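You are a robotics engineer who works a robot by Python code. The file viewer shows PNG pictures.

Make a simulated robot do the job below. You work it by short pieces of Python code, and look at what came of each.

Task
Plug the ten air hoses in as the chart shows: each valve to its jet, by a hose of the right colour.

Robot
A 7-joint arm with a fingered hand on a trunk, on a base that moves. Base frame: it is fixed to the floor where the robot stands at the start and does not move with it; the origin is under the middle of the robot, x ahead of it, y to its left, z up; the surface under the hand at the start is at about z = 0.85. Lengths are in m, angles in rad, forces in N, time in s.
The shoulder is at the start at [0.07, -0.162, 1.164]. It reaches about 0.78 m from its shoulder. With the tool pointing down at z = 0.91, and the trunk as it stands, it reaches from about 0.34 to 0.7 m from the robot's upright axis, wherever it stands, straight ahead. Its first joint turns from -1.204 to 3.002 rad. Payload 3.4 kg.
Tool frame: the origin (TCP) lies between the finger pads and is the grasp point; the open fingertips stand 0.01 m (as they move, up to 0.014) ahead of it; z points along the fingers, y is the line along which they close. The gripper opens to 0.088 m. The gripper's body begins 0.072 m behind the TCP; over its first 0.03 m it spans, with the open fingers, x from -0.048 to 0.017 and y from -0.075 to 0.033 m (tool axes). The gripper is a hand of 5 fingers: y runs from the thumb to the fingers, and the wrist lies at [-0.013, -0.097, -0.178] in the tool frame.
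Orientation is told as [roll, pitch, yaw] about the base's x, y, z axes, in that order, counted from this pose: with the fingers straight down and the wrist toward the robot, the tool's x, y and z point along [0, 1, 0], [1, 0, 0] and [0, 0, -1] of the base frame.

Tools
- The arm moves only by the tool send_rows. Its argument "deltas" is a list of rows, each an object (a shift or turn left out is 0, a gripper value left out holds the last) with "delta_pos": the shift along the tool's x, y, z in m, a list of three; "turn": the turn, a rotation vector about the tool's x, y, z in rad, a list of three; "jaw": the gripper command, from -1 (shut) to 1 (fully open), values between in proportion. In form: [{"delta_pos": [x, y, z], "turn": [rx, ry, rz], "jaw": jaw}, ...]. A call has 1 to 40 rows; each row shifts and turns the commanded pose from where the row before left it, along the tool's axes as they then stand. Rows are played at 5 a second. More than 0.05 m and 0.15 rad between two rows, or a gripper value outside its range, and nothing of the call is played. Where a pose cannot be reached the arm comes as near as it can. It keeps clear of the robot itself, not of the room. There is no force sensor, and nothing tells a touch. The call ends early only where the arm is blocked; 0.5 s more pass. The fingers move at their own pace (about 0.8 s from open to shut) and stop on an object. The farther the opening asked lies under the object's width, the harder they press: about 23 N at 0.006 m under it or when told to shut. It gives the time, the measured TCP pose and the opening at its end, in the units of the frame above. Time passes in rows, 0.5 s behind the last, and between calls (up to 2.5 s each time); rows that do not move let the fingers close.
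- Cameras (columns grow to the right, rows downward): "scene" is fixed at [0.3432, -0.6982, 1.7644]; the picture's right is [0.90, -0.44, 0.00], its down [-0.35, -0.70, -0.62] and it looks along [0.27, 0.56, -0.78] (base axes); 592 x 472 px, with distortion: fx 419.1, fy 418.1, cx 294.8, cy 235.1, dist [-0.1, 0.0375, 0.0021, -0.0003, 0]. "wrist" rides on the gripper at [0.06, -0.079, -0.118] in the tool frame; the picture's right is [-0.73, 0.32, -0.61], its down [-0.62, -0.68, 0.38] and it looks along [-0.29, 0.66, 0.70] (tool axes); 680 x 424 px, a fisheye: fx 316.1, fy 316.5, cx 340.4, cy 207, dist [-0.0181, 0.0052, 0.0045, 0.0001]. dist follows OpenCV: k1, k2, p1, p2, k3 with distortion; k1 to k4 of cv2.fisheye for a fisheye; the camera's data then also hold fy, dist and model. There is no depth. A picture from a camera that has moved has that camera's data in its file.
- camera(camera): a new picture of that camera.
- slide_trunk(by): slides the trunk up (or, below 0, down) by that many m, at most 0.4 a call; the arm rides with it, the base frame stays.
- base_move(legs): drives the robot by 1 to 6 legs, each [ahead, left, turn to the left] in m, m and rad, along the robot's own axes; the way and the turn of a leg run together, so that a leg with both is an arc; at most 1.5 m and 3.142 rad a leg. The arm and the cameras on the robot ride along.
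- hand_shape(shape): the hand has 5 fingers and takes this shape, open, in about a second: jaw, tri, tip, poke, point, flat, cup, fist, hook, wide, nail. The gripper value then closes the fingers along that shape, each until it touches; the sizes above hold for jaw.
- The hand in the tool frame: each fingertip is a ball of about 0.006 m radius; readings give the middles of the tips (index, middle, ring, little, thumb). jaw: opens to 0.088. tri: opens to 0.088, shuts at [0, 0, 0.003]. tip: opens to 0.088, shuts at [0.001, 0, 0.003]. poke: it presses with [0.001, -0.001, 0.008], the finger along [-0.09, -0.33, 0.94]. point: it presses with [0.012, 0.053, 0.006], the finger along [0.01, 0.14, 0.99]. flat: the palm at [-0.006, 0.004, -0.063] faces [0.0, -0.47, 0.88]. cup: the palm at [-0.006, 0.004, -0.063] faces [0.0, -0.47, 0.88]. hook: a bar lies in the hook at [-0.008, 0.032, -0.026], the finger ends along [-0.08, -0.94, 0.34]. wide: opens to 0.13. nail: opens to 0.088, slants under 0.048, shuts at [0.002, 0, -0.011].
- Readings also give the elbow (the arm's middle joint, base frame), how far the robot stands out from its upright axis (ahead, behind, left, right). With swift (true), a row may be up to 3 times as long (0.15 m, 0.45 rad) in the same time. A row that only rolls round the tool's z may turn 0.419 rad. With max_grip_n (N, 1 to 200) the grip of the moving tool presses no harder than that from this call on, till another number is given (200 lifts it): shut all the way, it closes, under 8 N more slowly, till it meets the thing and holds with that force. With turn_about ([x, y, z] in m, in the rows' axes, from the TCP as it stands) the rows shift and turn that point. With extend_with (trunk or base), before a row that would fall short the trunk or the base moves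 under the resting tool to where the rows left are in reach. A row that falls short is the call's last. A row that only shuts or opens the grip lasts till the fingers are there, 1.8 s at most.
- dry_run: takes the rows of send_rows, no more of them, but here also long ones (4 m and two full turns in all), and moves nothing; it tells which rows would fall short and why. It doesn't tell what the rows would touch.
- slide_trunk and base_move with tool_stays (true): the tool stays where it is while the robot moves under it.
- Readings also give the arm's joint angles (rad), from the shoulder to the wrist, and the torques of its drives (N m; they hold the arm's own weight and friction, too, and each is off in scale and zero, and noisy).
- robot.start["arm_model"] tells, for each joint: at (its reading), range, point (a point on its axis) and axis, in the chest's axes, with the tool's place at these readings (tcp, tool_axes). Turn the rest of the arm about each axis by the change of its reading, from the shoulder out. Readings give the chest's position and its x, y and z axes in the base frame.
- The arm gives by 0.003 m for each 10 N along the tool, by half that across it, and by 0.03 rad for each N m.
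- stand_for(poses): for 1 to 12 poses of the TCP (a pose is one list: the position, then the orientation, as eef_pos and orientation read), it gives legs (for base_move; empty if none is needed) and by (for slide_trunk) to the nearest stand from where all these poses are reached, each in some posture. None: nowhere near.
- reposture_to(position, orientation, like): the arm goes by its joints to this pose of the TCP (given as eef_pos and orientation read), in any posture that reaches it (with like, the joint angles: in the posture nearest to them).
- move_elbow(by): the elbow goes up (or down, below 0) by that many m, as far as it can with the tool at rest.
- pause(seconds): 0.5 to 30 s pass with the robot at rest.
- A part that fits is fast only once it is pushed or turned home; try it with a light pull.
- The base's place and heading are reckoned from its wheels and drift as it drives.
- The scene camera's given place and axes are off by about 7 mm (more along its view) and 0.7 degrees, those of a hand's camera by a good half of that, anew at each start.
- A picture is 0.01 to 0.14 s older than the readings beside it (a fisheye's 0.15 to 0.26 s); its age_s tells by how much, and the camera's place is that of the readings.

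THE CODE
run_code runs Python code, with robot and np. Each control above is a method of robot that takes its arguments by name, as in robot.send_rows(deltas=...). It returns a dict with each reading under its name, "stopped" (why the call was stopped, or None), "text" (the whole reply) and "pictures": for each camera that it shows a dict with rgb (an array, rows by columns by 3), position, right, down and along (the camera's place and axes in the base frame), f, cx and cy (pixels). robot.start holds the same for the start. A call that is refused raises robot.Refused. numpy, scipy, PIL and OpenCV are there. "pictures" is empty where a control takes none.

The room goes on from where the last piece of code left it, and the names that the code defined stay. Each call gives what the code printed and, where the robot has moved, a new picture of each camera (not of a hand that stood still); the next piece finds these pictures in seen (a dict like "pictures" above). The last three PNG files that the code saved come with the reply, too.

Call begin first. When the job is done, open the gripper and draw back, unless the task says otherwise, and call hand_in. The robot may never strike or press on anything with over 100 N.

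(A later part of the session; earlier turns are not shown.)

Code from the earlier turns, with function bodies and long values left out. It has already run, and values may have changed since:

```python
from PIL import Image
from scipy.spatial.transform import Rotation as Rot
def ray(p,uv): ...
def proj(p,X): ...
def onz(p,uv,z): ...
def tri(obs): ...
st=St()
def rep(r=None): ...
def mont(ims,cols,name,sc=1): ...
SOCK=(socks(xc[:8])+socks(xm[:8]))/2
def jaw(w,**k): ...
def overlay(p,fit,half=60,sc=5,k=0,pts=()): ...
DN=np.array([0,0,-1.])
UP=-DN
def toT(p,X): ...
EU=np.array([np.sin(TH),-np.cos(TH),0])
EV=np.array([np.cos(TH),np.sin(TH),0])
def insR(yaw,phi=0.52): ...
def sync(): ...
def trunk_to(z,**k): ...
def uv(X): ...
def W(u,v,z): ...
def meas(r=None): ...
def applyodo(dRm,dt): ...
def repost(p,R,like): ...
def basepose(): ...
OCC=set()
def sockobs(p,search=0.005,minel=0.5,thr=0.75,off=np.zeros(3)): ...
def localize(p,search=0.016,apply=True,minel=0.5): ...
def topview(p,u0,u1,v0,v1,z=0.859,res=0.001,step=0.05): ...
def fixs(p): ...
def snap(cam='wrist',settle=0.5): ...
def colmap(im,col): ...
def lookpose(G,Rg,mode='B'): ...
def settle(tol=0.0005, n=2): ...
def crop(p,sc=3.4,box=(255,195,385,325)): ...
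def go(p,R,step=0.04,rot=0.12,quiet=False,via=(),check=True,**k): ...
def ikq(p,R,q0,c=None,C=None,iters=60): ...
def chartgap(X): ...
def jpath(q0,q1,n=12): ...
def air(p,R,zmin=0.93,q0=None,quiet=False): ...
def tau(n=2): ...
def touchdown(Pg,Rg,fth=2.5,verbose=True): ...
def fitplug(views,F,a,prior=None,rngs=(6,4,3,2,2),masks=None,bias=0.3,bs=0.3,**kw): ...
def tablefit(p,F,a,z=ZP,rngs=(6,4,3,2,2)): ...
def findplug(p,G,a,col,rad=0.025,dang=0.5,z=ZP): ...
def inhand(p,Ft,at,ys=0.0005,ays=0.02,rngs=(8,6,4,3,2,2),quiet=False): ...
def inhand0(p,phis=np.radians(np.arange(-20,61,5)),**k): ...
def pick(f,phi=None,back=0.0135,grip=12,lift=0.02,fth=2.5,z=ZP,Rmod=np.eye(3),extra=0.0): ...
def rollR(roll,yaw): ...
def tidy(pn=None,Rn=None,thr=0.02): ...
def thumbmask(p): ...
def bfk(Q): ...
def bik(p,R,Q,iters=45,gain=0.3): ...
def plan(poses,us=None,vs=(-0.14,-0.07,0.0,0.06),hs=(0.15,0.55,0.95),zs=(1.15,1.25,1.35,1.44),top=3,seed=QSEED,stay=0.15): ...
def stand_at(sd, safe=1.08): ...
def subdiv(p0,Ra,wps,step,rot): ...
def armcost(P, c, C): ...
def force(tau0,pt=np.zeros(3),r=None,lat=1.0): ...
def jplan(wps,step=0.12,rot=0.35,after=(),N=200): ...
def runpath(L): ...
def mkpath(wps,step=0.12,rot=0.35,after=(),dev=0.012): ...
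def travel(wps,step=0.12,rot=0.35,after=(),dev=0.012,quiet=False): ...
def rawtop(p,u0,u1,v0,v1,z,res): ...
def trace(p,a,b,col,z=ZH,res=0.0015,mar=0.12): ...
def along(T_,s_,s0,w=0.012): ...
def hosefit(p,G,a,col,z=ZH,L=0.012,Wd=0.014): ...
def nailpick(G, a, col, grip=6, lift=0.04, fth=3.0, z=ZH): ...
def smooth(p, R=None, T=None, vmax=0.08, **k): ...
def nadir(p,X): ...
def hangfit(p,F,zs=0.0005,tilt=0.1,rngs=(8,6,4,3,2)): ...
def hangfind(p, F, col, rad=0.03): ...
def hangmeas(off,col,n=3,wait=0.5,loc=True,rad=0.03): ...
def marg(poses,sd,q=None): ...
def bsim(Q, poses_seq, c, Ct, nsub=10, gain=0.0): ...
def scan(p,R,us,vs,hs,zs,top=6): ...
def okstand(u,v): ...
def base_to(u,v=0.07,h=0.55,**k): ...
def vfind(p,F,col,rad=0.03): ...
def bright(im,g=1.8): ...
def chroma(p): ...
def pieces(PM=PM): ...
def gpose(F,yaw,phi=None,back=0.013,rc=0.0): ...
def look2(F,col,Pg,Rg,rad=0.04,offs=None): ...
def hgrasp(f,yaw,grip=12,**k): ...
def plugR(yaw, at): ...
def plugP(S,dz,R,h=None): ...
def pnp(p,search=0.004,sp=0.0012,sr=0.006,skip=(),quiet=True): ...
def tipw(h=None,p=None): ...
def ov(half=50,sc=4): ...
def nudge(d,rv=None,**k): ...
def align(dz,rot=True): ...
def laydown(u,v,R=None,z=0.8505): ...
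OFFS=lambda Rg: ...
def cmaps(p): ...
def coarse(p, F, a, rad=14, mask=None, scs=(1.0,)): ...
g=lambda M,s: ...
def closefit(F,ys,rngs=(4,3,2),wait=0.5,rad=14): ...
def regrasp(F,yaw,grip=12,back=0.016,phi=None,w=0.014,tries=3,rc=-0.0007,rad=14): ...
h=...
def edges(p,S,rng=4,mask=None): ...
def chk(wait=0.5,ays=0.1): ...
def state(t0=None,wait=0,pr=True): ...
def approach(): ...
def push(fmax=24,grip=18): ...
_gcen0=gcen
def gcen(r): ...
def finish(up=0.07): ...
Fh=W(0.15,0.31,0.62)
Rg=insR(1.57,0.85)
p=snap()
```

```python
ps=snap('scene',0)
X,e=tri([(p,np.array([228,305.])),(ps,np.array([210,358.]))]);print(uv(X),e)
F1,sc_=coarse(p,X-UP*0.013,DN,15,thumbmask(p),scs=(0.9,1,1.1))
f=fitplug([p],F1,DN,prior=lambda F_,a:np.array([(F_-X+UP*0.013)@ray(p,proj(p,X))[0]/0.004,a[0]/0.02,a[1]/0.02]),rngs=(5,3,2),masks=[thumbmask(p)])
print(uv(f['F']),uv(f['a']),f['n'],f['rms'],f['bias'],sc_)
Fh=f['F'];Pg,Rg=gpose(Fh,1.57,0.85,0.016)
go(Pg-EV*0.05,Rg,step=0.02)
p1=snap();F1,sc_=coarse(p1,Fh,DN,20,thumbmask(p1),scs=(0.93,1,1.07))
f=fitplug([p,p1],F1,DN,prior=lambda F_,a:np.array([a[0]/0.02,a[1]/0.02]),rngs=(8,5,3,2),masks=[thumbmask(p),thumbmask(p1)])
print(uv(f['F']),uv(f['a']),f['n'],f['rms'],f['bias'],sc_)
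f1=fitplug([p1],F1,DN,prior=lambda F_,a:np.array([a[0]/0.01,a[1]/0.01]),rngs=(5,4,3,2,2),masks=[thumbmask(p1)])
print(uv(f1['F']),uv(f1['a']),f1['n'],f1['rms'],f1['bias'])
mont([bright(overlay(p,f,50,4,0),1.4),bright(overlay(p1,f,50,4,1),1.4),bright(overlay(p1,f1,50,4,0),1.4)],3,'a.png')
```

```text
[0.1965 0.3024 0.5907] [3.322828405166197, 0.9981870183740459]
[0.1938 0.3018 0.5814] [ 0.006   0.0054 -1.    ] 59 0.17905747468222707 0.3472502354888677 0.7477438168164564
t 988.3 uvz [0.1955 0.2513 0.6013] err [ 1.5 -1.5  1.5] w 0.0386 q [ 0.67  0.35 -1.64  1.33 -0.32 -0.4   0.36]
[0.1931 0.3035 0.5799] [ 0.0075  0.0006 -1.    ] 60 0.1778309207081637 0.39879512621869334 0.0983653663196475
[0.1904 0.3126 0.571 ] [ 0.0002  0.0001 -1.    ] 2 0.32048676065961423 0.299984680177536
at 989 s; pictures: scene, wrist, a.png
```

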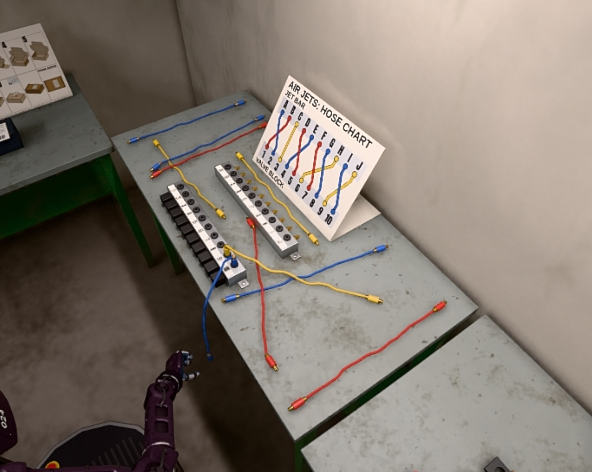

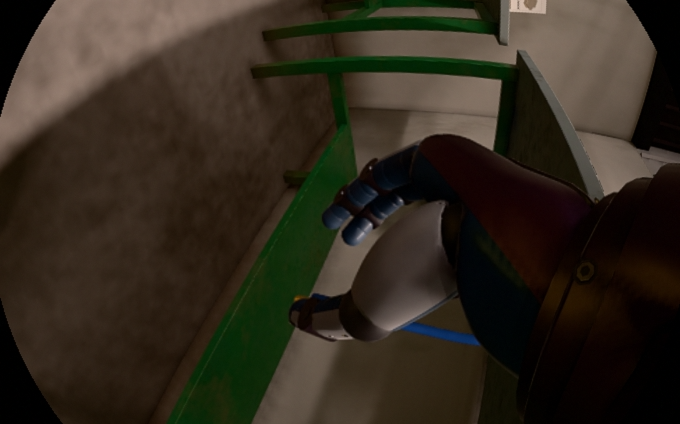

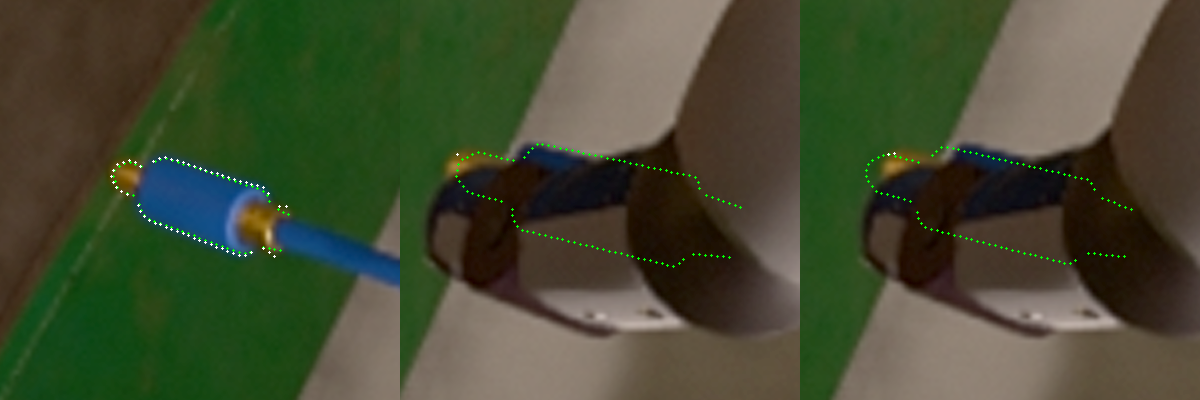

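```python
Fh=f['F'];Pg,Rg=gpose(Fh,1.57,0.85,0.016);ims=[]
def freefit(F,ds=0.004,rad=16,wait=0.5):
    p=snap(settle=wait);M=thumbmask(p);F1,sc_=coarse(p,F,DN,rad,M)
    f=fitplug([p],F1,DN,prior=lambda F_,a:np.array([(F_-F)@ray(p,proj(p,F1))[0]/ds,a[0]/0.01,a[1]/0.01])*2,rngs=(5,4,3,2),masks=[M]);f['p']=p;f['sc']=sc_
    print('plug',uv(f['F']),'tilt',np.round(uv(f['a'])[:2],2),'n',f['n'],round(f['rms'],2),'bias',round(f['bias'],2),'sc',round(sc_,2),'tool',np.round(toT(p,f['F']+UP*0.016)*1000,1));return f
for dv in (0.018,0.008,0.0):
    smooth(Pg-EV*dv,Rg,T=1.2);f=freefit(Fh);ims.append(bright(overlay(f['p'],f,65,3),1.4))
mont(ims,3,'a.png')
```

```text
plug [0.1936 0.3042 0.5778] tilt [-0.01 -0.01] n 63 0.37 bias 0.37 sc 0.74 tool [-13.8  -0.8  17.1]
plug [0.1921 0.3061 0.5759] tilt [-0.   -0.01] n 98 0.45 bias 0.3 sc 0.96 tool [-6.6  0.7 13. ]
plug [0.1918 0.306  0.5762] tilt [ 0.01 -0.  ] n 113 0.38 bias 0.43 sc 1.12 tool [-1.   1.1  9.1]
at 995 s; pictures: scene, wrist, a.png
```

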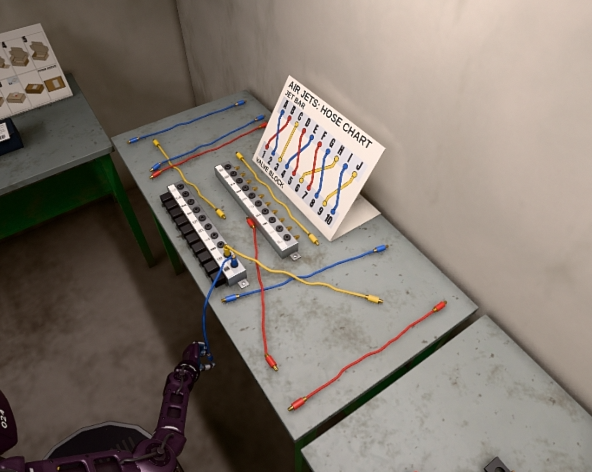

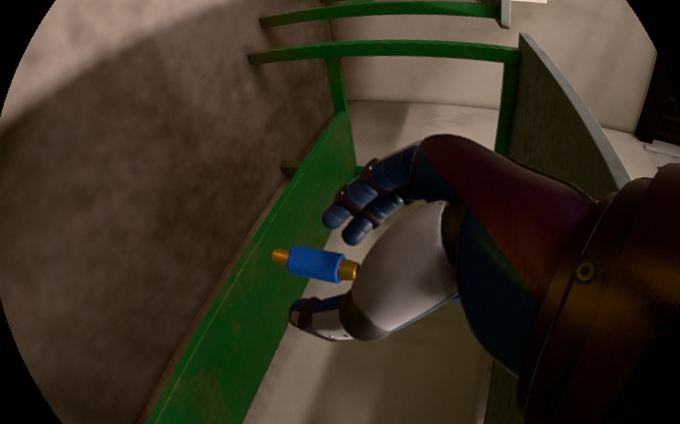

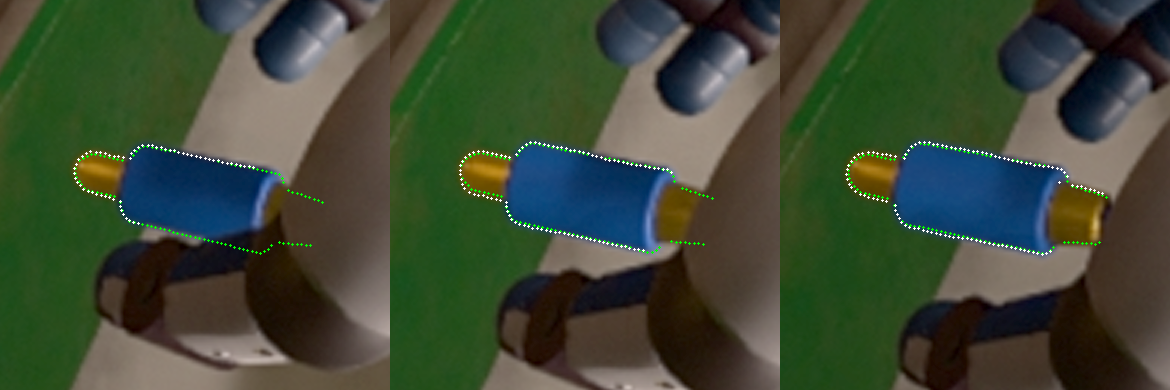

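```python
Fh=np.array(W(0.1922,0.3055,0.5768));ims=[]
jaw(0.026)
for phi in (0.85,0.98,1.1,1.2):
    Pg,Rg=gpose(Fh,1.57,phi,0.016)
    smooth(Pg,Rg,T=1.4);print(round(np.degrees(phi)));f=freefit(Fh,ds=0.002,wait=0.8);ims.append(bright(overlay(f['p'],f,65,3),1.4))
mont(ims,4,'a.png')
```

```text
49
plug [0.1937 0.3072 0.5764] tilt [-0.01 -0.01] n 76 0.41 bias 0.33 sc 0.85 tool [-2.8 -1.3  4.6]
56
plug [0.1969 0.3106 0.579 ] tilt [-0.01 -0.  ] n 55 0.17 bias 0.39 sc 0.53 tool [-7.5 -4.7  4.2]
63
plug [0.1996 0.3152 0.582 ] tilt [0. 0.] n 31 0.25 bias 0.28 sc 0.08 tool [-13.1  -8.3   1.9]
69
plug [0.1968 0.3127 0.5808] tilt [0. 0.] n 0 9 bias 0.3 sc -0.02 tool [-9.8 -5.6  1.6]
at 1008 s; pictures: scene, wrist, a.png
```

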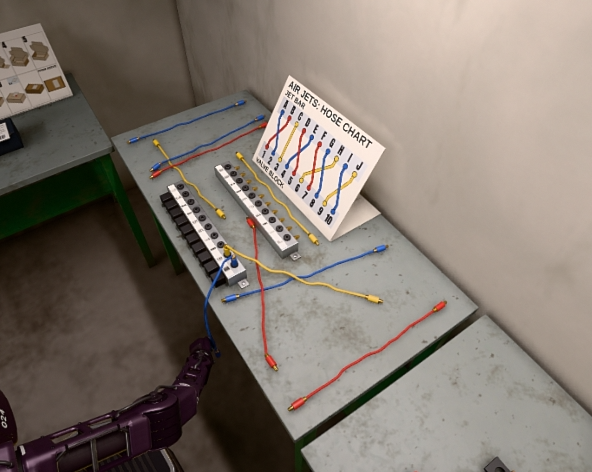

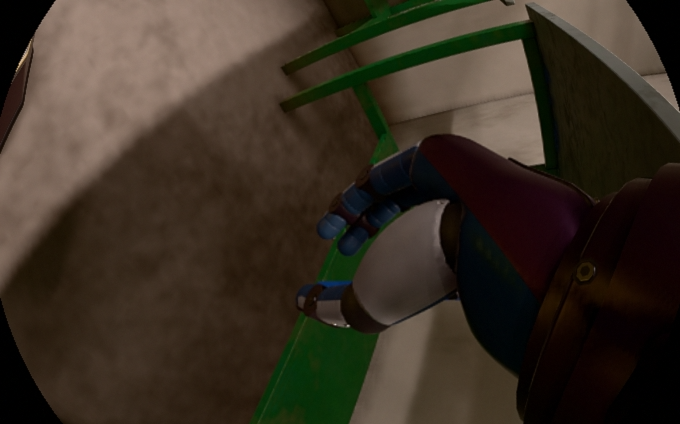

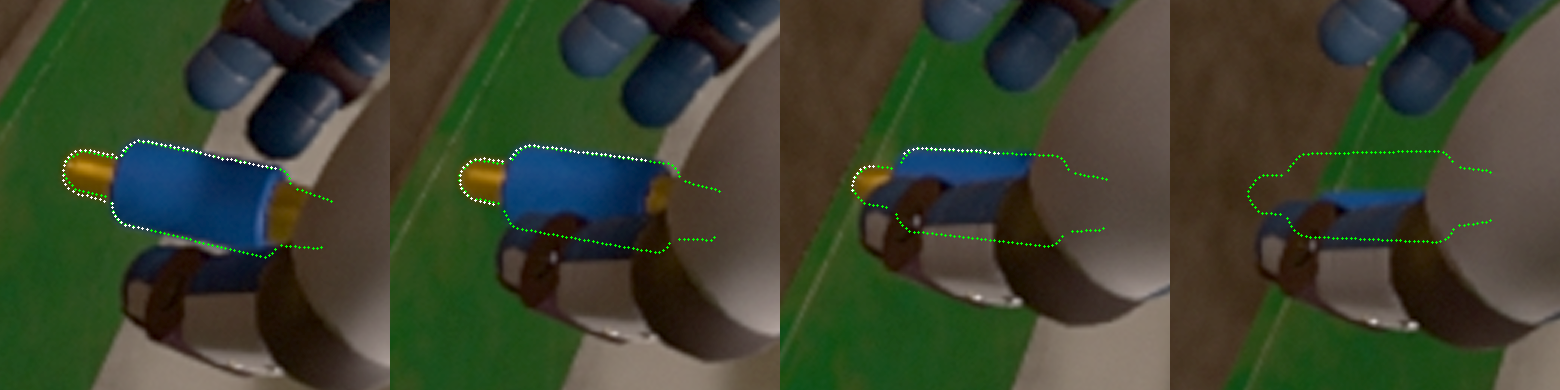

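```python
Pg,Rg=gpose(Fh,1.57,0.77,0.015)
smooth(Pg,Rg,T=2.5);f=freefit(Fh,ds=0.002,wait=2)
ims=regrasp(f['F'],1.57,back=0.015,rc=0.0,tries=1)
for k in range(2): h=chk(1.0)
mont(ims+[bright(overlay(st.hp,h,65,3),1.4)],4,'a.png')
```

```text
plug [0.1921 0.3064 0.5758] tilt [-0.   -0.01] n 79 0.52 bias 0.26 sc 0.9 tool [-2.7 -0.   4.4]
pre-close err [-0.   3.9  0. ] tilt [0.04 0.02] 74 0.66 0.47 0.69
pre-close err [-0.   4.8 -0.7] tilt [0.04 0.01] 76 0.56 0.38 0.76
pre-close err [-0.   3.7 -0.4] tilt [0.03 0.  ] 78 0.63 0.4 0.77
inhand tip [14.6 -1.7 26.7] ay -0.072 phi 49.4 back 15.5 off [-3.2  0.   2.8] n 65 rms 0.55 w 0.0075
[[0.0071, 0.0077, 0.0027], [-0.0077, 0.0121, 0.0025], [-0.0002, -0.0113, 0.0031]]
Traceback (most recent call last):
  File "code126", line 3, in <module>
    ims=regrasp(f['F'],1.57,back=0.015,rc=0.0,tries=1)
  File "code113", line 18, in regrasp
    else: mont(ims,4,'a.png');raise RuntimeError('grasp not centred')
                              ^^^^^^^^^^^^^^^^^^^^^^^^^^^^^^^^^^^^^^^
RuntimeError: grasp not centred
at 1019 s; pictures: scene, wrist, a.png
```

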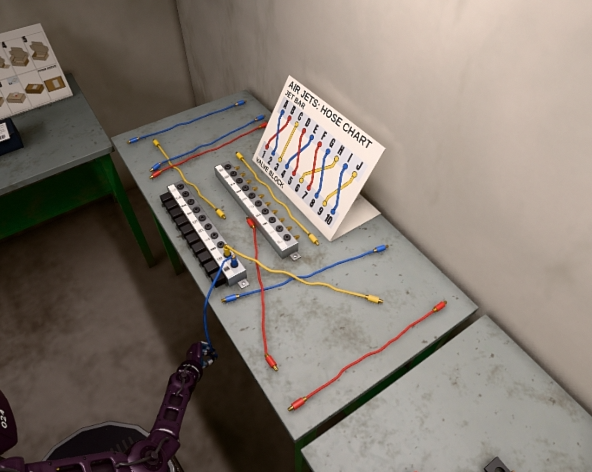

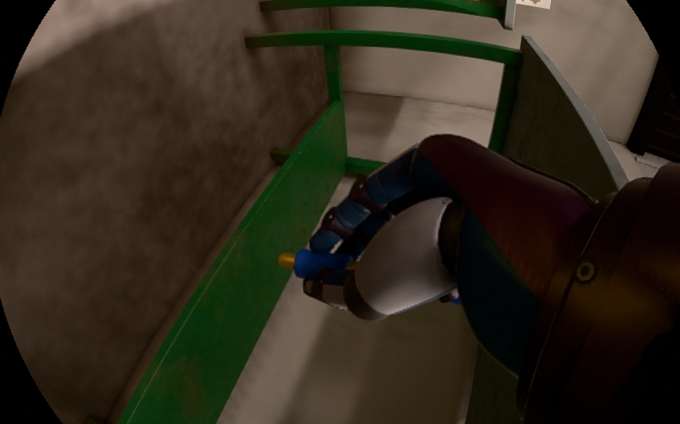

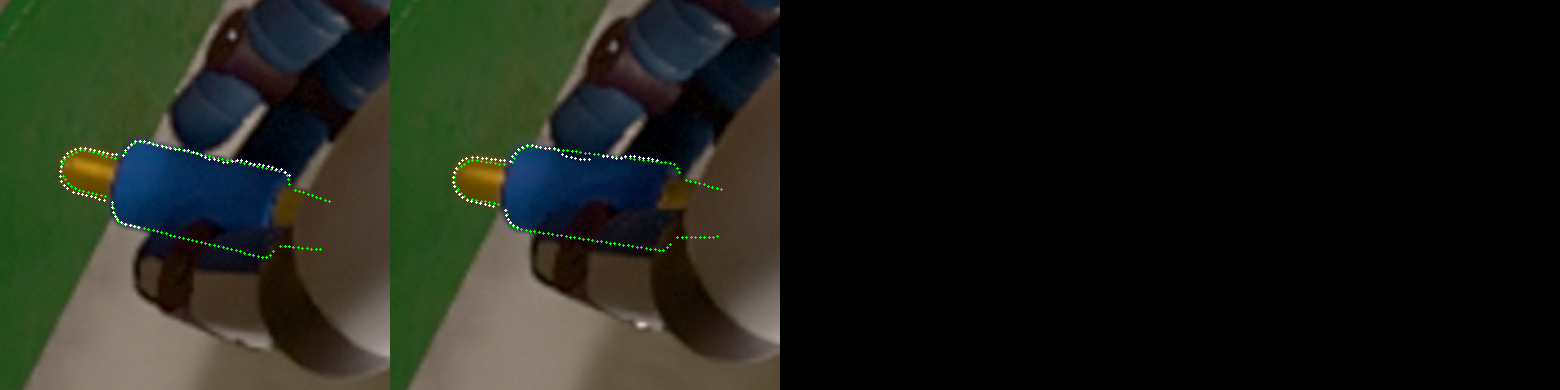

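```python
jaw(0.03);smooth(st.p-EV*0.06,T=2.4)
st.r=robot.hand_shape(shape='jaw');jaw(0.028)
_gcen1=gcen
def gcen(r):
    c=_gcen0(r)
    return c+np.array([0,0.001,0]) if r['shape'] in('tri','jaw') else c
ims=[]
Pg,Rg=gpose(Fh,1.57,0.77,0.016);smooth(Pg-EV*0.01,Rg,T=2.5);f=freefit(Fh,ds=0.002,wait=2.0);Fh=f['F']
for phi in (0.77,0.87,0.97,1.07):
    Pg,Rg=gpose(Fh,1.57,phi,0.016)
    smooth(Pg,Rg,T=1.4);print(round(np.degrees(phi)));f=freefit(Fh,ds=0.002,wait=0.8);ims.append(bright(overlay(f['p'],f,65,3),1.4))
mont(ims,4,'a.png');print(st.r['fingertips'])
```

```text
plug [0.193  0.305  0.5773] tilt [ 0. -0.] n 67 0.29 bias 0.41 sc 0.69 tool [-8.1 -2.3 10.6]
44
plug [0.1922 0.3059 0.5766] tilt [-0.   -0.01] n 90 0.36 bias 0.18 sc 0.95 tool [-1.5  0.2  6.8]
50
plug [0.1944 0.3053 0.5768] tilt [ 0.01 -0.  ] n 100 0.52 bias 0.35 sc 0.98 tool [-1.  -0.1  4.7]
56
plug [0.1935 0.3035 0.5775] tilt [0.01 0.  ] n 96 0.19 bias 0.5 sc 0.95 tool [-0.7 -0.7  2.9]
61
plug [0.1943 0.3031 0.5776] tilt [0.02 0.  ] n 76 0.28 bias 0.44 sc 0.86 tool [-1.6 -1.5  1.5]
[[0.0051, 0.0197, 0.0034], [-0.0088, 0.0197, 0.0031], [-0.0226, 0.0199, 0.0], [-0.0363, 0.0217, -0.0096], [0.0001, -0.0212, 0.0018]]
at 1040 s; pictures: scene, wrist, a.png
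```

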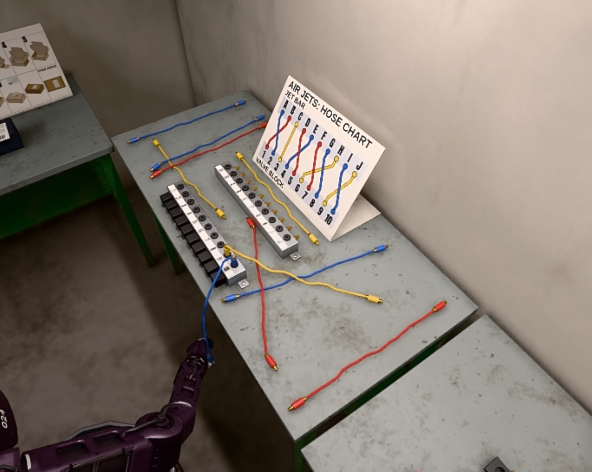

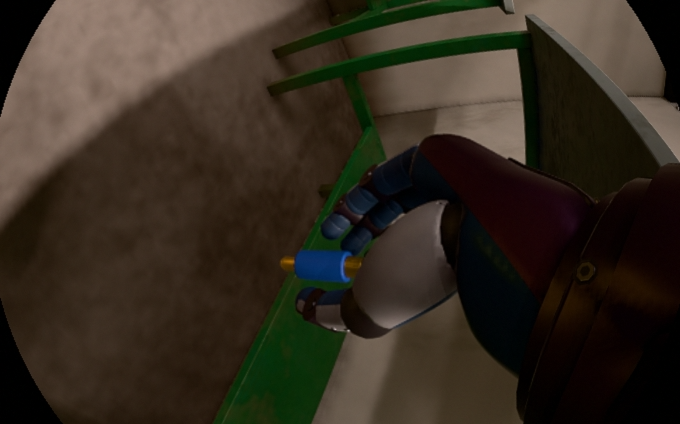

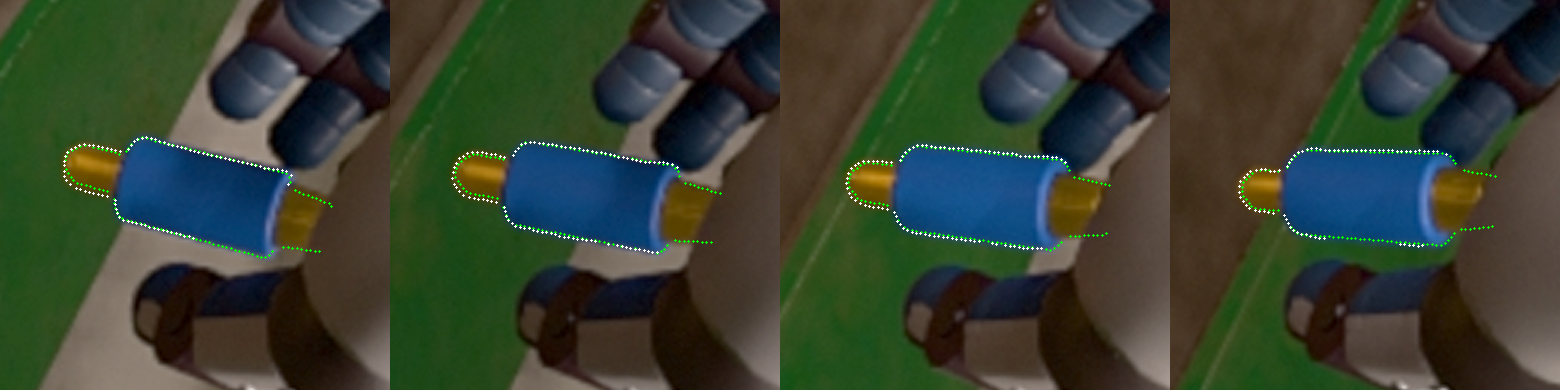

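```python
Pg,Rg=gpose(f['F'],1.57,1.0,0.016,0.001);smooth(Pg,Rg,T=1.4)
ims=regrasp(f['F'],1.57,back=0.016,rc=0.001,tries=1)
for k in range(3): h=chk(1.5)
print(st.r['fingertips'])
mont(ims+[bright(overlay(st.hp,h,65,3),1.4)],4,'a.png')
```

```text
pre-close err [-0.   4.6 -0.2] tilt [ 0.01 -0.  ] 62 0.32 0.5 0.56
pre-close err [-0.   5.2 -1.1] tilt [ 0.01 -0.01] 65 0.28 0.57 0.55
pre-close err [-0.   5.5 -1.1] tilt [0.02 0.01] 66 0.25 0.61 0.54
inhand tip [ 6.8 -0.4 33.1] ay -0.056 phi 62.5 back 18.0 off [-6.9 -0.1  3.6] n 50 rms 0.21 w 0.008
[[0.0053, 0.007, 0.0031], [-0.0092, 0.0117, 0.0045], [0.0015, -0.0086, 0.0015]]
Traceback (most recent call last):
  File "code128", line 2, in <module>
    ims=regrasp(f['F'],1.57,back=0.016,rc=0.001,tries=1)
  File "code113", line 18, in regrasp
    else: mont(ims,4,'a.png');raise RuntimeError('grasp not centred')
                              ^^^^^^^^^^^^^^^^^^^^^^^^^^^^^^^^^^^^^^^
RuntimeError: grasp not centred
at 1048 s; pictures: scene, wrist, a.png
```

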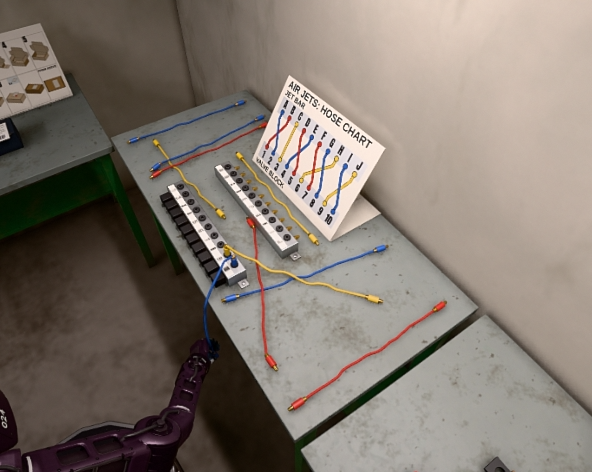

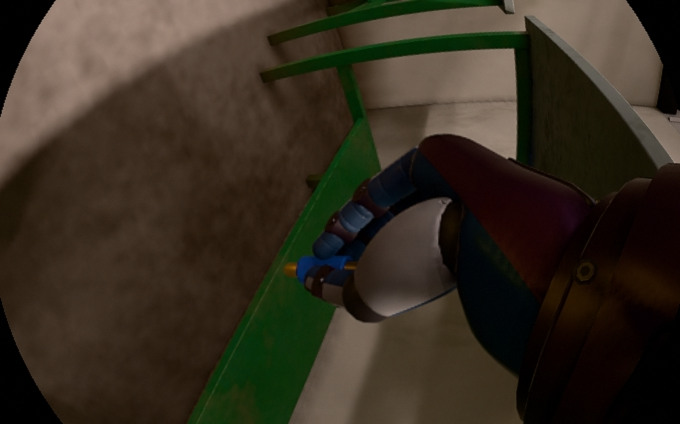

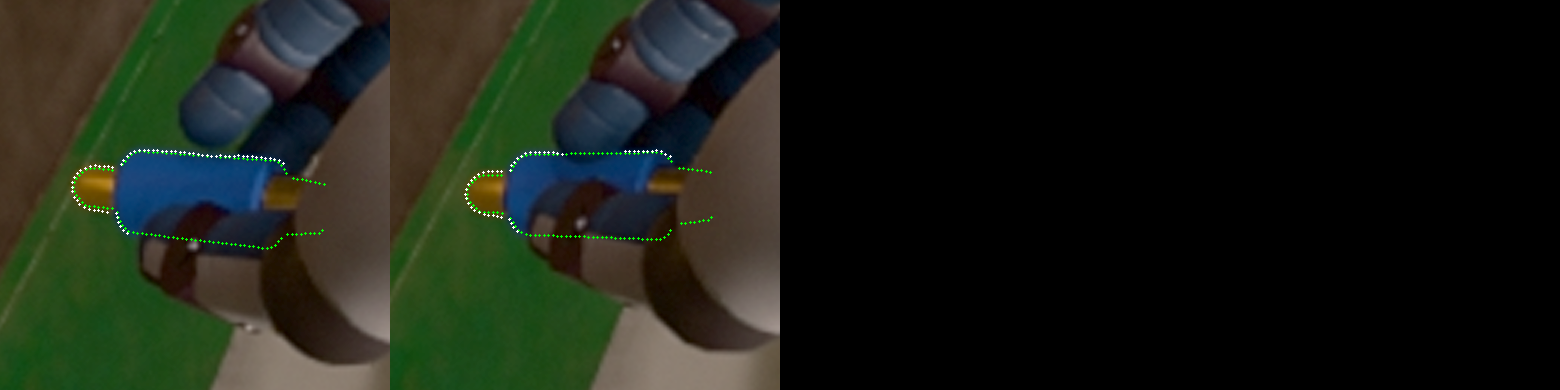

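```python
jaw(0.024)
Pg,Rg=gpose(Fh,1.57,0.84,0.016,0.001);smooth(Pg,Rg,T=2);f=freefit(Fh,ds=0.002,wait=2)
ims=regrasp(f['F'],1.57,back=0.015,rc=0.001,tries=1)
for k in range(3): h=chk(1.5)
print(st.r['fingertips'])
mont(ims+[bright(overlay(st.hp,h,65,3),1.4)],4,'a.png')
```

```text
plug [0.1936 0.304  0.5768] tilt [ 0. -0.] n 82 0.43 bias 0.42 sc 0.9 tool [-1.4 -0.7  3.6]
pre-close err [-0.   6.7 -1.4] tilt [0.03 0.03] 66 0.47 0.55 0.5
pre-close err [-0.   6.1 -1.4] tilt [0.02 0.  ] 73 0.38 0.54 0.65
pre-close err [-0.   7.5 -1.1] tilt [0.03 0.01] 68 0.48 0.53 0.59
inhand tip [19.7  1.6 20.7] ay 0.0 phi 48.0 back 14.8 off [ 2.5  0.  -2.2] n 0 rms 9 w 0.0002
[[0.0054, 0.0048, 0.004], [-0.0086, 0.0038, 0.003], [-0.0003, -0.0031, 0.0021]]
Traceback (most recent call last):
  File "code129", line 3, in <module>
    ims=regrasp(f['F'],1.57,back=0.015,rc=0.001,tries=1)
  File "code113", line 18, in regrasp
    else: mont(ims,4,'a.png');raise RuntimeError('grasp not centred')
                              ^^^^^^^^^^^^^^^^^^^^^^^^^^^^^^^^^^^^^^^
RuntimeError: grasp not centred
at 1062 s; pictures: scene, wrist, a.png
```

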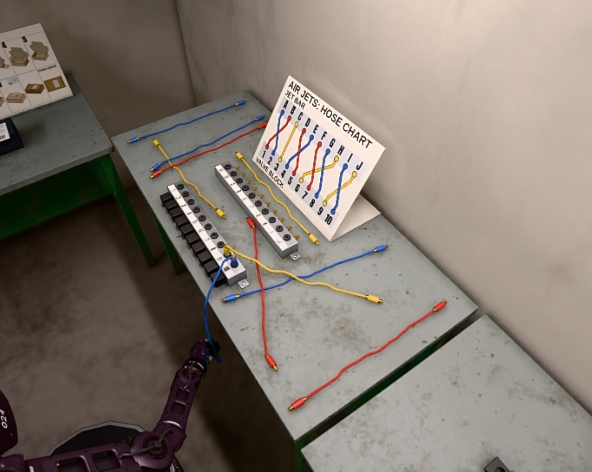

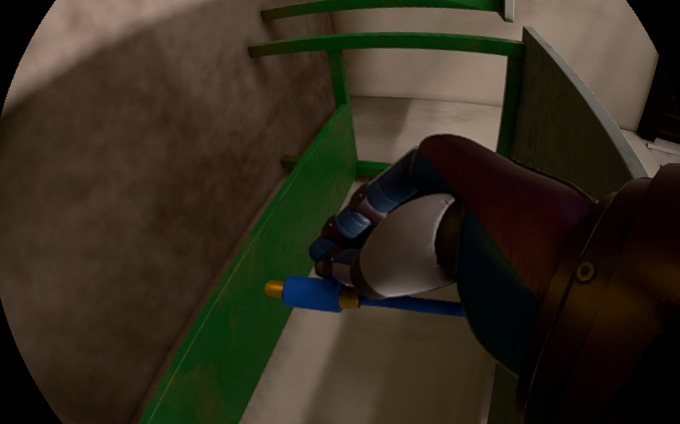

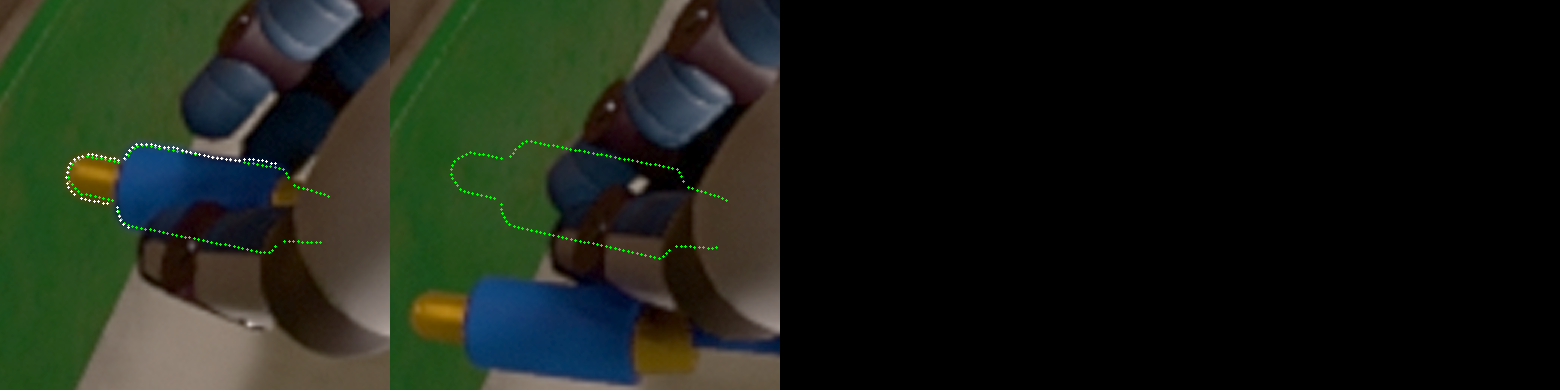

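```python
smooth(st.p-EU*0.02-EV*0.02,T=1.6);smooth(st.p-EV*0.05,T=1.6);jaw(0.03)
Fh=W(0.191,0.3075,0.575)
Pg,Rg=gpose(Fh,1.57,0.87,0.016,0.001);smooth(Pg-EV*0.05,Rg,T=1.6);smooth(Pg-EV*0.01,Rg,T=2);f=freefit(Fh,ds=0.002,wait=3)
def regrasp(F,grip=12,back=0.016,w=0.015,wo=0.025,rc=-0.0007,rad=14,its=5):
    ims=[]
    for it in range(its):
        jaw(w);f2=closefit(F,0.001,wait=0.8,rad=rad);p=f2['p'];F=f2['F']
        ph=np.arctan2(*(p['fR'].T@DN)[[2,0]]);g=np.array([0.0,0,0.003])+np.array([-np.sin(ph),0,np.cos(ph)])*rc
        e=toT(p,F+UP*back)-g;e[1]=0;d=p['fR']@e
        print('narrow err',np.round(uv(d)*1000,1),'tilt',np.round(uv(f2['a'])[:2],2),f2['n'],round(f2['rms'],2),round(f2['bias'],2),round(f2['sc'],2));ims.append(bright(overlay(p,f2,65,3),1.4))
        if np.linalg.norm(d)>0.014 or f2['n']<35: mont(ims,4,'a.png');raise RuntimeError('far off')
        if np.hypot(*d[:2])<0.0012 and abs(d[2])<0.002: break
        jaw(wo)
        # free-hanging place: same height and depth along the hose side, lateral place from the new ray
        p=snap(settle=0.8);M=thumbmask(p);F1,_=coarse(p,F,DN,rad,M);hx=np.cross(p['fR'][:,1],UP)
        f3=fitplug([p],F1,DN,prior=lambda F_,a:np.array([(F_-F)@hx/0.0005,(F_-F)[2]/0.001,a[0]/0.01,a[1]/0.01])*3,rngs=(5,4,3,2),masks=[M])
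        dy=toT(p,f3['F']+UP*back)[1]-0.0003;print('   free y',round(dy*1000,1),'bias',round(f3['bias'],2),f3['n'])
        F=f3['F'];smooth(st.p+d+p['fR'][:,1]*np.clip(dy,-0.006,0.006),T=1.0)
    else: mont(ims,4,'a.png');raise RuntimeError('not centred')
    jaw(0.0,max_grip_n=grip);p=snap(settle=0.8)
    st.h=h=inhand(p,toT(p,F),p['fR'].T@DN,ays=0.1,rngs=(6,5,4,3,3));st.hp=p;ims.append(bright(overlay(p,st.h,65,3),1.4));ft=np.array(st.r['fingertips'])[[0,1,4]];print(ft.round(4).tolist())
    mont(ims[-4:],4,'a.png')
    return abs(ft[0,1]-ft[1,1])<0.003 and st.r['grip_width']>0.004
Pg,Rg=gpose(f['F'],1.57,0.87,0.016,0.001);smooth(Pg,Rg,T=1.4)
print(regrasp(f['F'],rc=0.001,back=0.015))
```

```text
plug [0.1917 0.3063 0.5762] tilt [-0.   -0.01] n 59 0.42 bias 0.6 sc 0.64 tool [-10.   -1.8   9.7]
narrow err [-0.   1.  -0.2] tilt [ 0.02 -0.01] 72 0.46 0.51 0.7
inhand tip [12.7 -2.3 28. ] ay -0.104 phi 53.3 back 17.0 off [-2.8 -0.1  2.1] n 72 rms 0.41 w 0.0069
[[0.0039, 0.0091, 0.0039], [-0.0091, 0.0116, 0.003], [-0.0012, -0.0107, 0.0017]]
True
at 1082 s; pictures: scene, wrist, a.png
```

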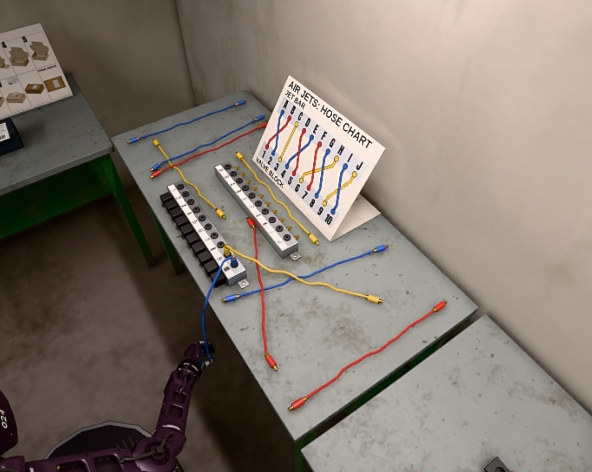

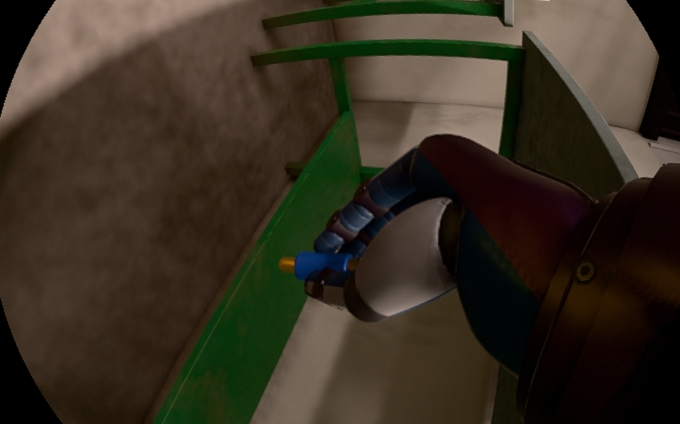

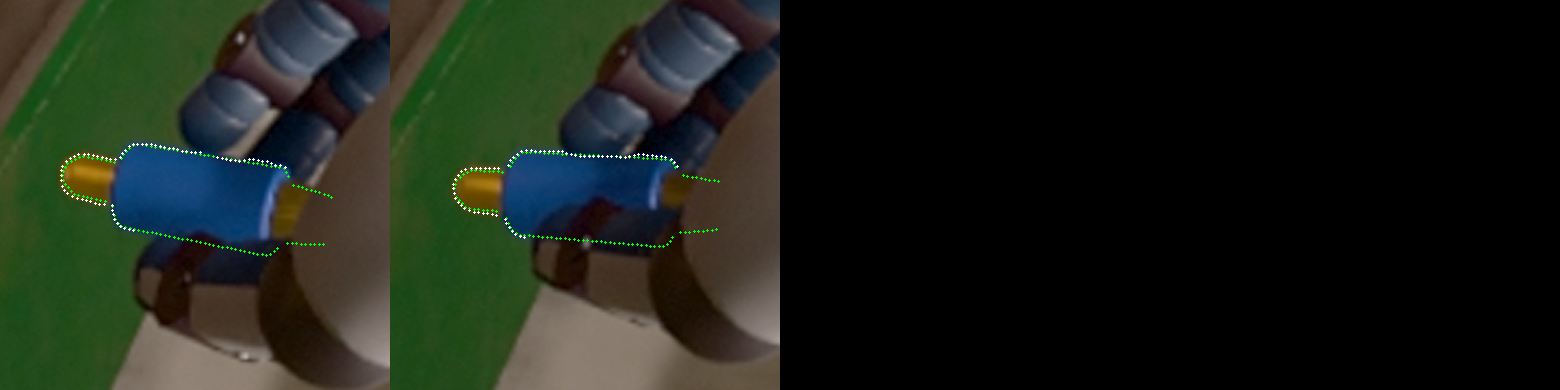

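```python
for k in range(3): h=chk(2.0)
print(st.r['fingertips'])
jaw(0.025)
R=insR(1.57,0.93);smooth(st.p+EV*0.002,R,T=1.2)
print(regrasp(h['F'],rc=-0.001,back=0.015))
for k in range(3): h=chk(2.0)
```

```text
inhand tip [12.7 -2.3 28.1] ay -0.103 phi 53.4 back 17.0 off [-2.8 -0.1  2.1] n 72 rms 0.38 w 0.0069
inhand tip [12.7 -2.3 28. ] ay -0.105 phi 53.4 back 17.0 off [-2.8 -0.1  2. ] n 73 rms 0.35 w 0.0069
inhand tip [12.7 -2.3 28. ] ay -0.105 phi 53.3 back 17.0 off [-2.8 -0.1  2.1] n 72 rms 0.4 w 0.0069
[[0.0039, 0.0091, 0.0039], [-0.0091, 0.0116, 0.003], [-0.0228, 0.0042, -0.0002], [-0.0361, 0.005, -0.0102], [-0.0012, -0.0107, 0.0017]]
narrow err [-0.   4.1 -1. ] tilt [0.05 0.03] 62 0.22 0.54 0.65
   free y 1.2 bias 0.85 76
narrow err [-0.   1.  -0.4] tilt [ 0.03 -0.01] 68 0.24 0.58 0.84
inhand tip [14.2 -2.2 26.9] ay -0.103 phi 58.5 back 16.6 off [ 0.3 -0.  -0.2] n 71 rms 0.23 w 0.0068
[[0.0046, 0.0107, 0.0042], [-0.0095, 0.0092, 0.0025], [0.0002, -0.0103, 0.0017]]
True
inhand tip [14.5 -3.1 26.1] ay -0.125 phi 58.8 back 16.0 off [ 1.1 -0.  -0.7] n 72 rms 0.21 w 0.0064
inhand tip [13.8 -2.1 26.5] ay -0.091 phi 59.3 back 15.9 off [ 0.6 -0.  -0.4] n 69 rms 0.16 w 0.0064
inhand tip [13.1 -2.2 27.4] ay -0.116 phi 59.7 back 16.9 off [ 0.1 -0.  -0.1] n 68 rms 0.22 w 0.0061
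at 1106 s; pictures: scene, wrist, a.png
```

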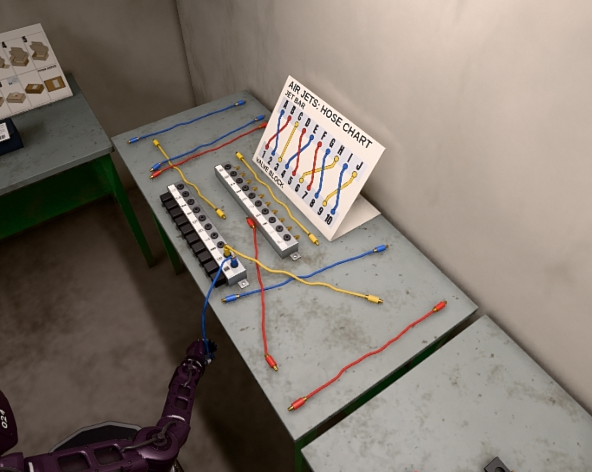

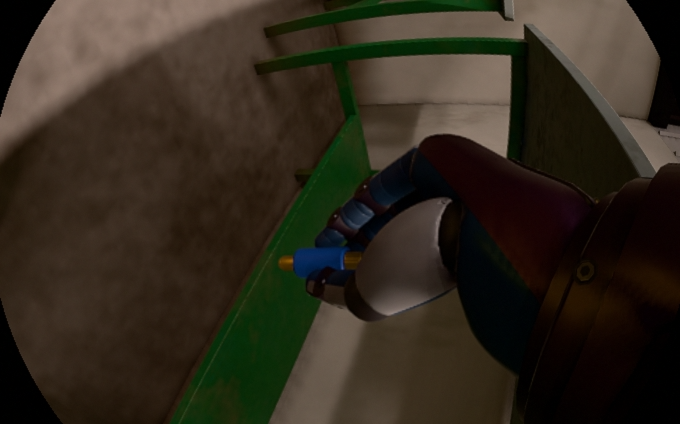

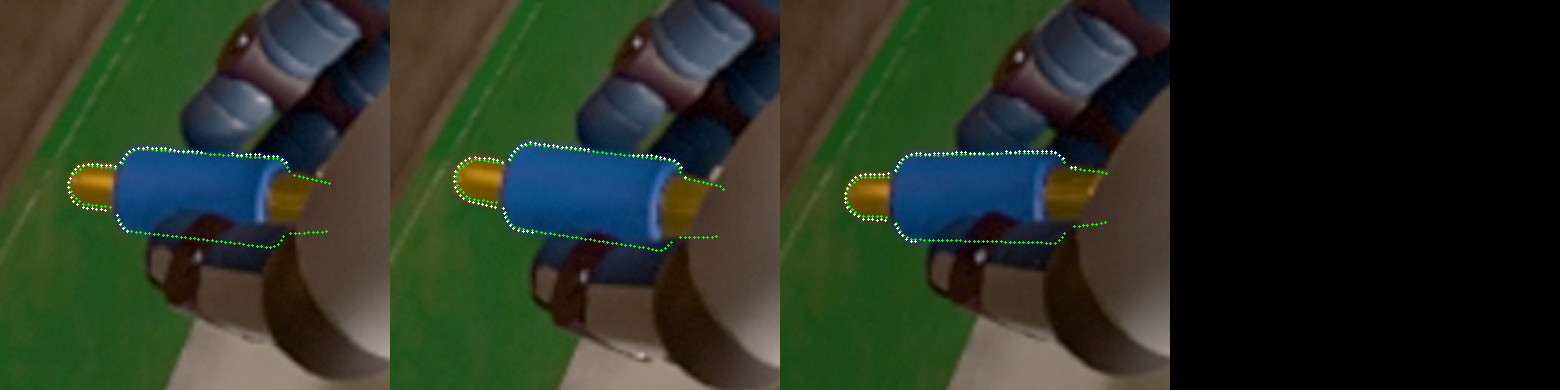

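```python
st.si=18;S=SOCK[18]
for yaw in (1.4,1.1,0.8):
    R=plugR(yaw,st.h['at']);print(yaw)
    plan([(W(0.28,0.58,1.0),R),(plugP(S,0.06,R),R),(plugP(S,-0.02,R),R)],top=3,vs=(-0.14,-0.07,0,0.06),hs=(0.0,0.22,0.45,0.7,0.95),zs=(1.2,1.3,1.4))
print(st.r['joint angles'])
```

```text
1.4
stand [ 0.2643 -0.07    0.45    1.3   ] m 0.57 [[0.9, 0.9, -1.0, 1.5, 1.2, -0.6, -0.8], [1.0, 0.2, -1.0, 0.6, 1.3, -0.4, -1.1]]
stand [ 0.1643 -0.07    0.45    1.3   ] m 0.51 [[0.7, 1.0, -0.9, 1.4, 1.6, -0.6, -1.2], [0.8, 0.5, -0.9, 0.9, 1.3, -0.5, -1.2]]
stand [ 0.0643 -0.07    0.22    1.3   ] m 0.51 [[0.9, 0.8, -0.8, 1.1, 1.7, -0.9, -1.6], [0.9, 0.3, -0.8, 0.7, 1.5, -0.7, -1.7]]
1.1
stand [ 0.1637 -0.07    0.22    1.3   ] m 0.5 [[0.9, 0.7, -1.0, 1.4, 1.0, -0.7, -0.5], [1.0, 0.1, -1.2, 0.7, 0.8, -0.4, -0.5]]
stand [ 0.2637 -0.07    0.45    1.3   ] m 0.56 [[0.8, 0.8, -1.0, 1.6, 0.7, -0.7, -0.1], [1.0, 0.2, -1.1, 0.7, 0.5, -0.5, -0.1]]
stand [ 0.0637 -0.07    0.22    1.3   ] m 0.52 [[0.9, 0.9, -1.0, 1.3, 1.4, -0.6, -1.0], [0.9, 0.4, -1.1, 0.9, 1.0, -0.4, -0.7]]
0.8
stand [ 0.0631 -0.14    0.22    1.2   ] m 0.61 [[1.2, 0.7, -1.0, 1.1, 1.1, -0.8, -0.5], [1.2, 0.2, -1.1, 0.7, 0.7, -0.6, -0.3]]
stand [ 0.1631 -0.14    0.7     1.3   ] m 0.54 [[0.6, 1.2, -0.8, 1.4, 0.7, -0.6, 0.1], [0.8, 0.6, -0.9, 0.8, 0.3, -0.6, 0.1]]
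stand [ 0.2631 -0.14    0.95    1.3   ] m 0.53 [[0.3, 1.3, -0.6, 1.6, 0.5, -0.7, 0.5], [0.8, 0.6, -0.8, 0.8, 0.2, -0.6, 0.3]]
[0.826, 0.229, -1.738, 1.018, -0.024, -0.182, 0.293]
at 1106 s; pictures: none, as the robot has not moved
```

```python
def spline(wps,R=None,v=0.07,T=None,**k):
    # eased move through way points, by rows
    from scipy.interpolate import PchipInterpolator
    R=st.R if R is None else R;P=np.array([st.p]+list(wps));s=np.r_[0,np.cumsum(np.linalg.norm(np.diff(P,axis=0),axis=1))];fP=PchipInterpolator(s/s[-1],P)
    rv=Rot.from_matrix(st.R.T@R).as_rotvec();T=T or max(2.0,s[-1]/v,2*np.linalg.norm(rv)/0.4);n=int(min(40,round(T*5)));t=np.arange(n+1)/n;f=(1-np.cos(np.pi*t))/2
    X=fP(f);rows=[];Rk=st.R
    for i in range(n):
        df=f[i+1]-f[i];rows.append({'delta_pos':(Rk.T@(X[i+1]-X[i])).tolist(),'turn':(rv*df).tolist()});Rk=Rk@Rot.from_rotvec(rv*df).as_matrix()
    dd=robot.dry_run(deltas=rows)
    if not dd['text'].startswith('every'): print('DRY:',dd['text'].split('\n')[0]);raise RuntimeError('unreachable')
    st.r=robot.send_rows(deltas=rows,**k);st.p=P[-1].copy();st.R=R
    if st.r['stopped'] or np.linalg.norm(meas()[0]-st.p)>0.008: rep();sync();raise RuntimeError('stopped '+str(st.r['stopped']))
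spline([W(0.2,0.26,0.66),W(0.21,0.23,0.76)],insR(1.4,0.95),v=0.06)
trunk_to(1.30);h=chk(0)
R=plugR(1.1,st.h['at'])
spline([W(0.24,0.26,1.0),W(0.28,0.36,1.03)],R,v=0.06)
base_to(0.17,-0.04,0.3,tool_stays=True)
h=chk(0.5);print(st.r['joint angles'])
```

```text
inhand tip [12.1 -1.9 28.3] ay -0.103 phi 64.5 back 16.4 off [ 0.4 -0.  -0.2] n 68 rms 0.18 w 0.0061
base u,v,h [ 0.188 -0.065  0.294] stop None
inhand tip [11.8 -2.  27.1] ay -0.106 phi 64.2 back 15.4 off [ 0.5  0.1 -0.2] n 65 rms 0.5 w 0.0061
[1.065, 1.222, -1.531, 2.463, 0.379, -0.915, 0.492]
at 1122 s; pictures: scene, wrist
```

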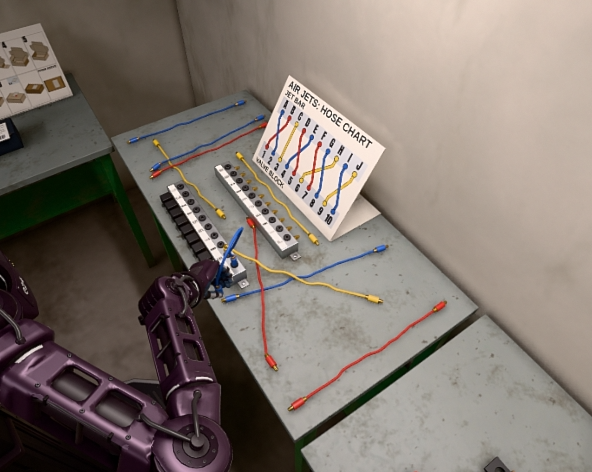

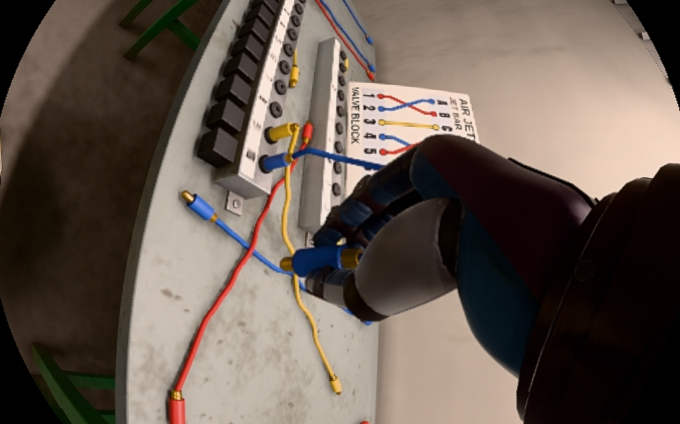

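```python
R=plugR(0.9,st.h['at'])
spline([W(0.16,0.36,1.04),W(0.05,0.40,1.04),W(0.03,0.48,1.03)],R,v=0.06)
h=chk(0.5);print(st.r['joint angles'])
```

```text
inhand tip [10.8 -2.3 28.1] ay -0.119 phi 67.0 back 15.6 off [ 0.6  0.  -0.3] n 62 rms 0.51 w 0.0061
[1.438, 0.22, -1.794, 1.628, 0.527, -1.11, 0.892]
at 1129 s; pictures: scene, wrist
```

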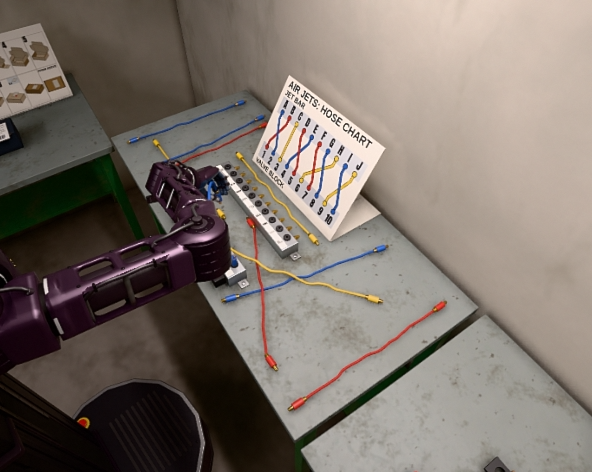

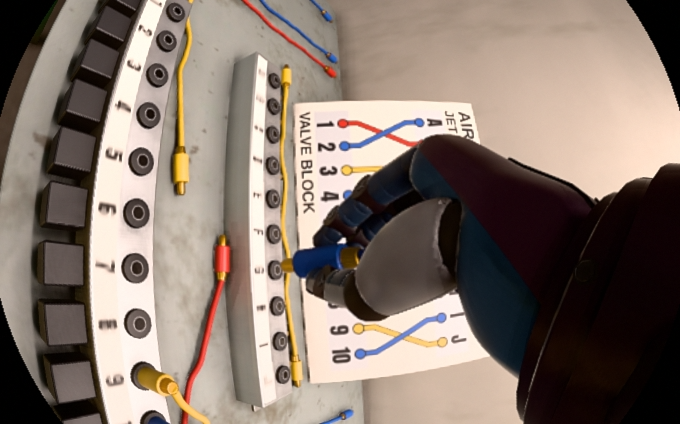

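```python
localize(st.hp,search=0.02,minel=0.4)
R=plugR(0.9,st.h['at']);P=plugP(S,0.04,R)
spline([W(0.06,0.56,1.01),P],R,v=0.05)
h=chk(0.5);localize(st.hp,search=0.008,minel=0.4);state();print(st.r['joint angles'])
mont([ov(70,5)],1,'a.png')
```

```text
localize n 18 shift mm [1.1723 0.6766] rot -0.0013 rms mm 0.18
inhand tip [10.  -2.2 28.4] ay -0.126 phi 68.1 back 15.1 off [ 1.1  0.  -0.4] n 64 rms 0.43 w 0.0061
localize n 7 shift mm [0.341  0.1407] rot 0.0012 rms mm 0.27
tip [-1.5  2.5 37.3] a [0.02 0.01] tt [10.  -2.2 28.4] phi 68 F [0. 0. 0.] z 67.3 w 0.0061 n 64 0.43
[1.33, 0.236, -1.829, 0.99, 0.777, -0.513, 0.471]
at 1133 s; pictures: scene, wrist, a.png
```

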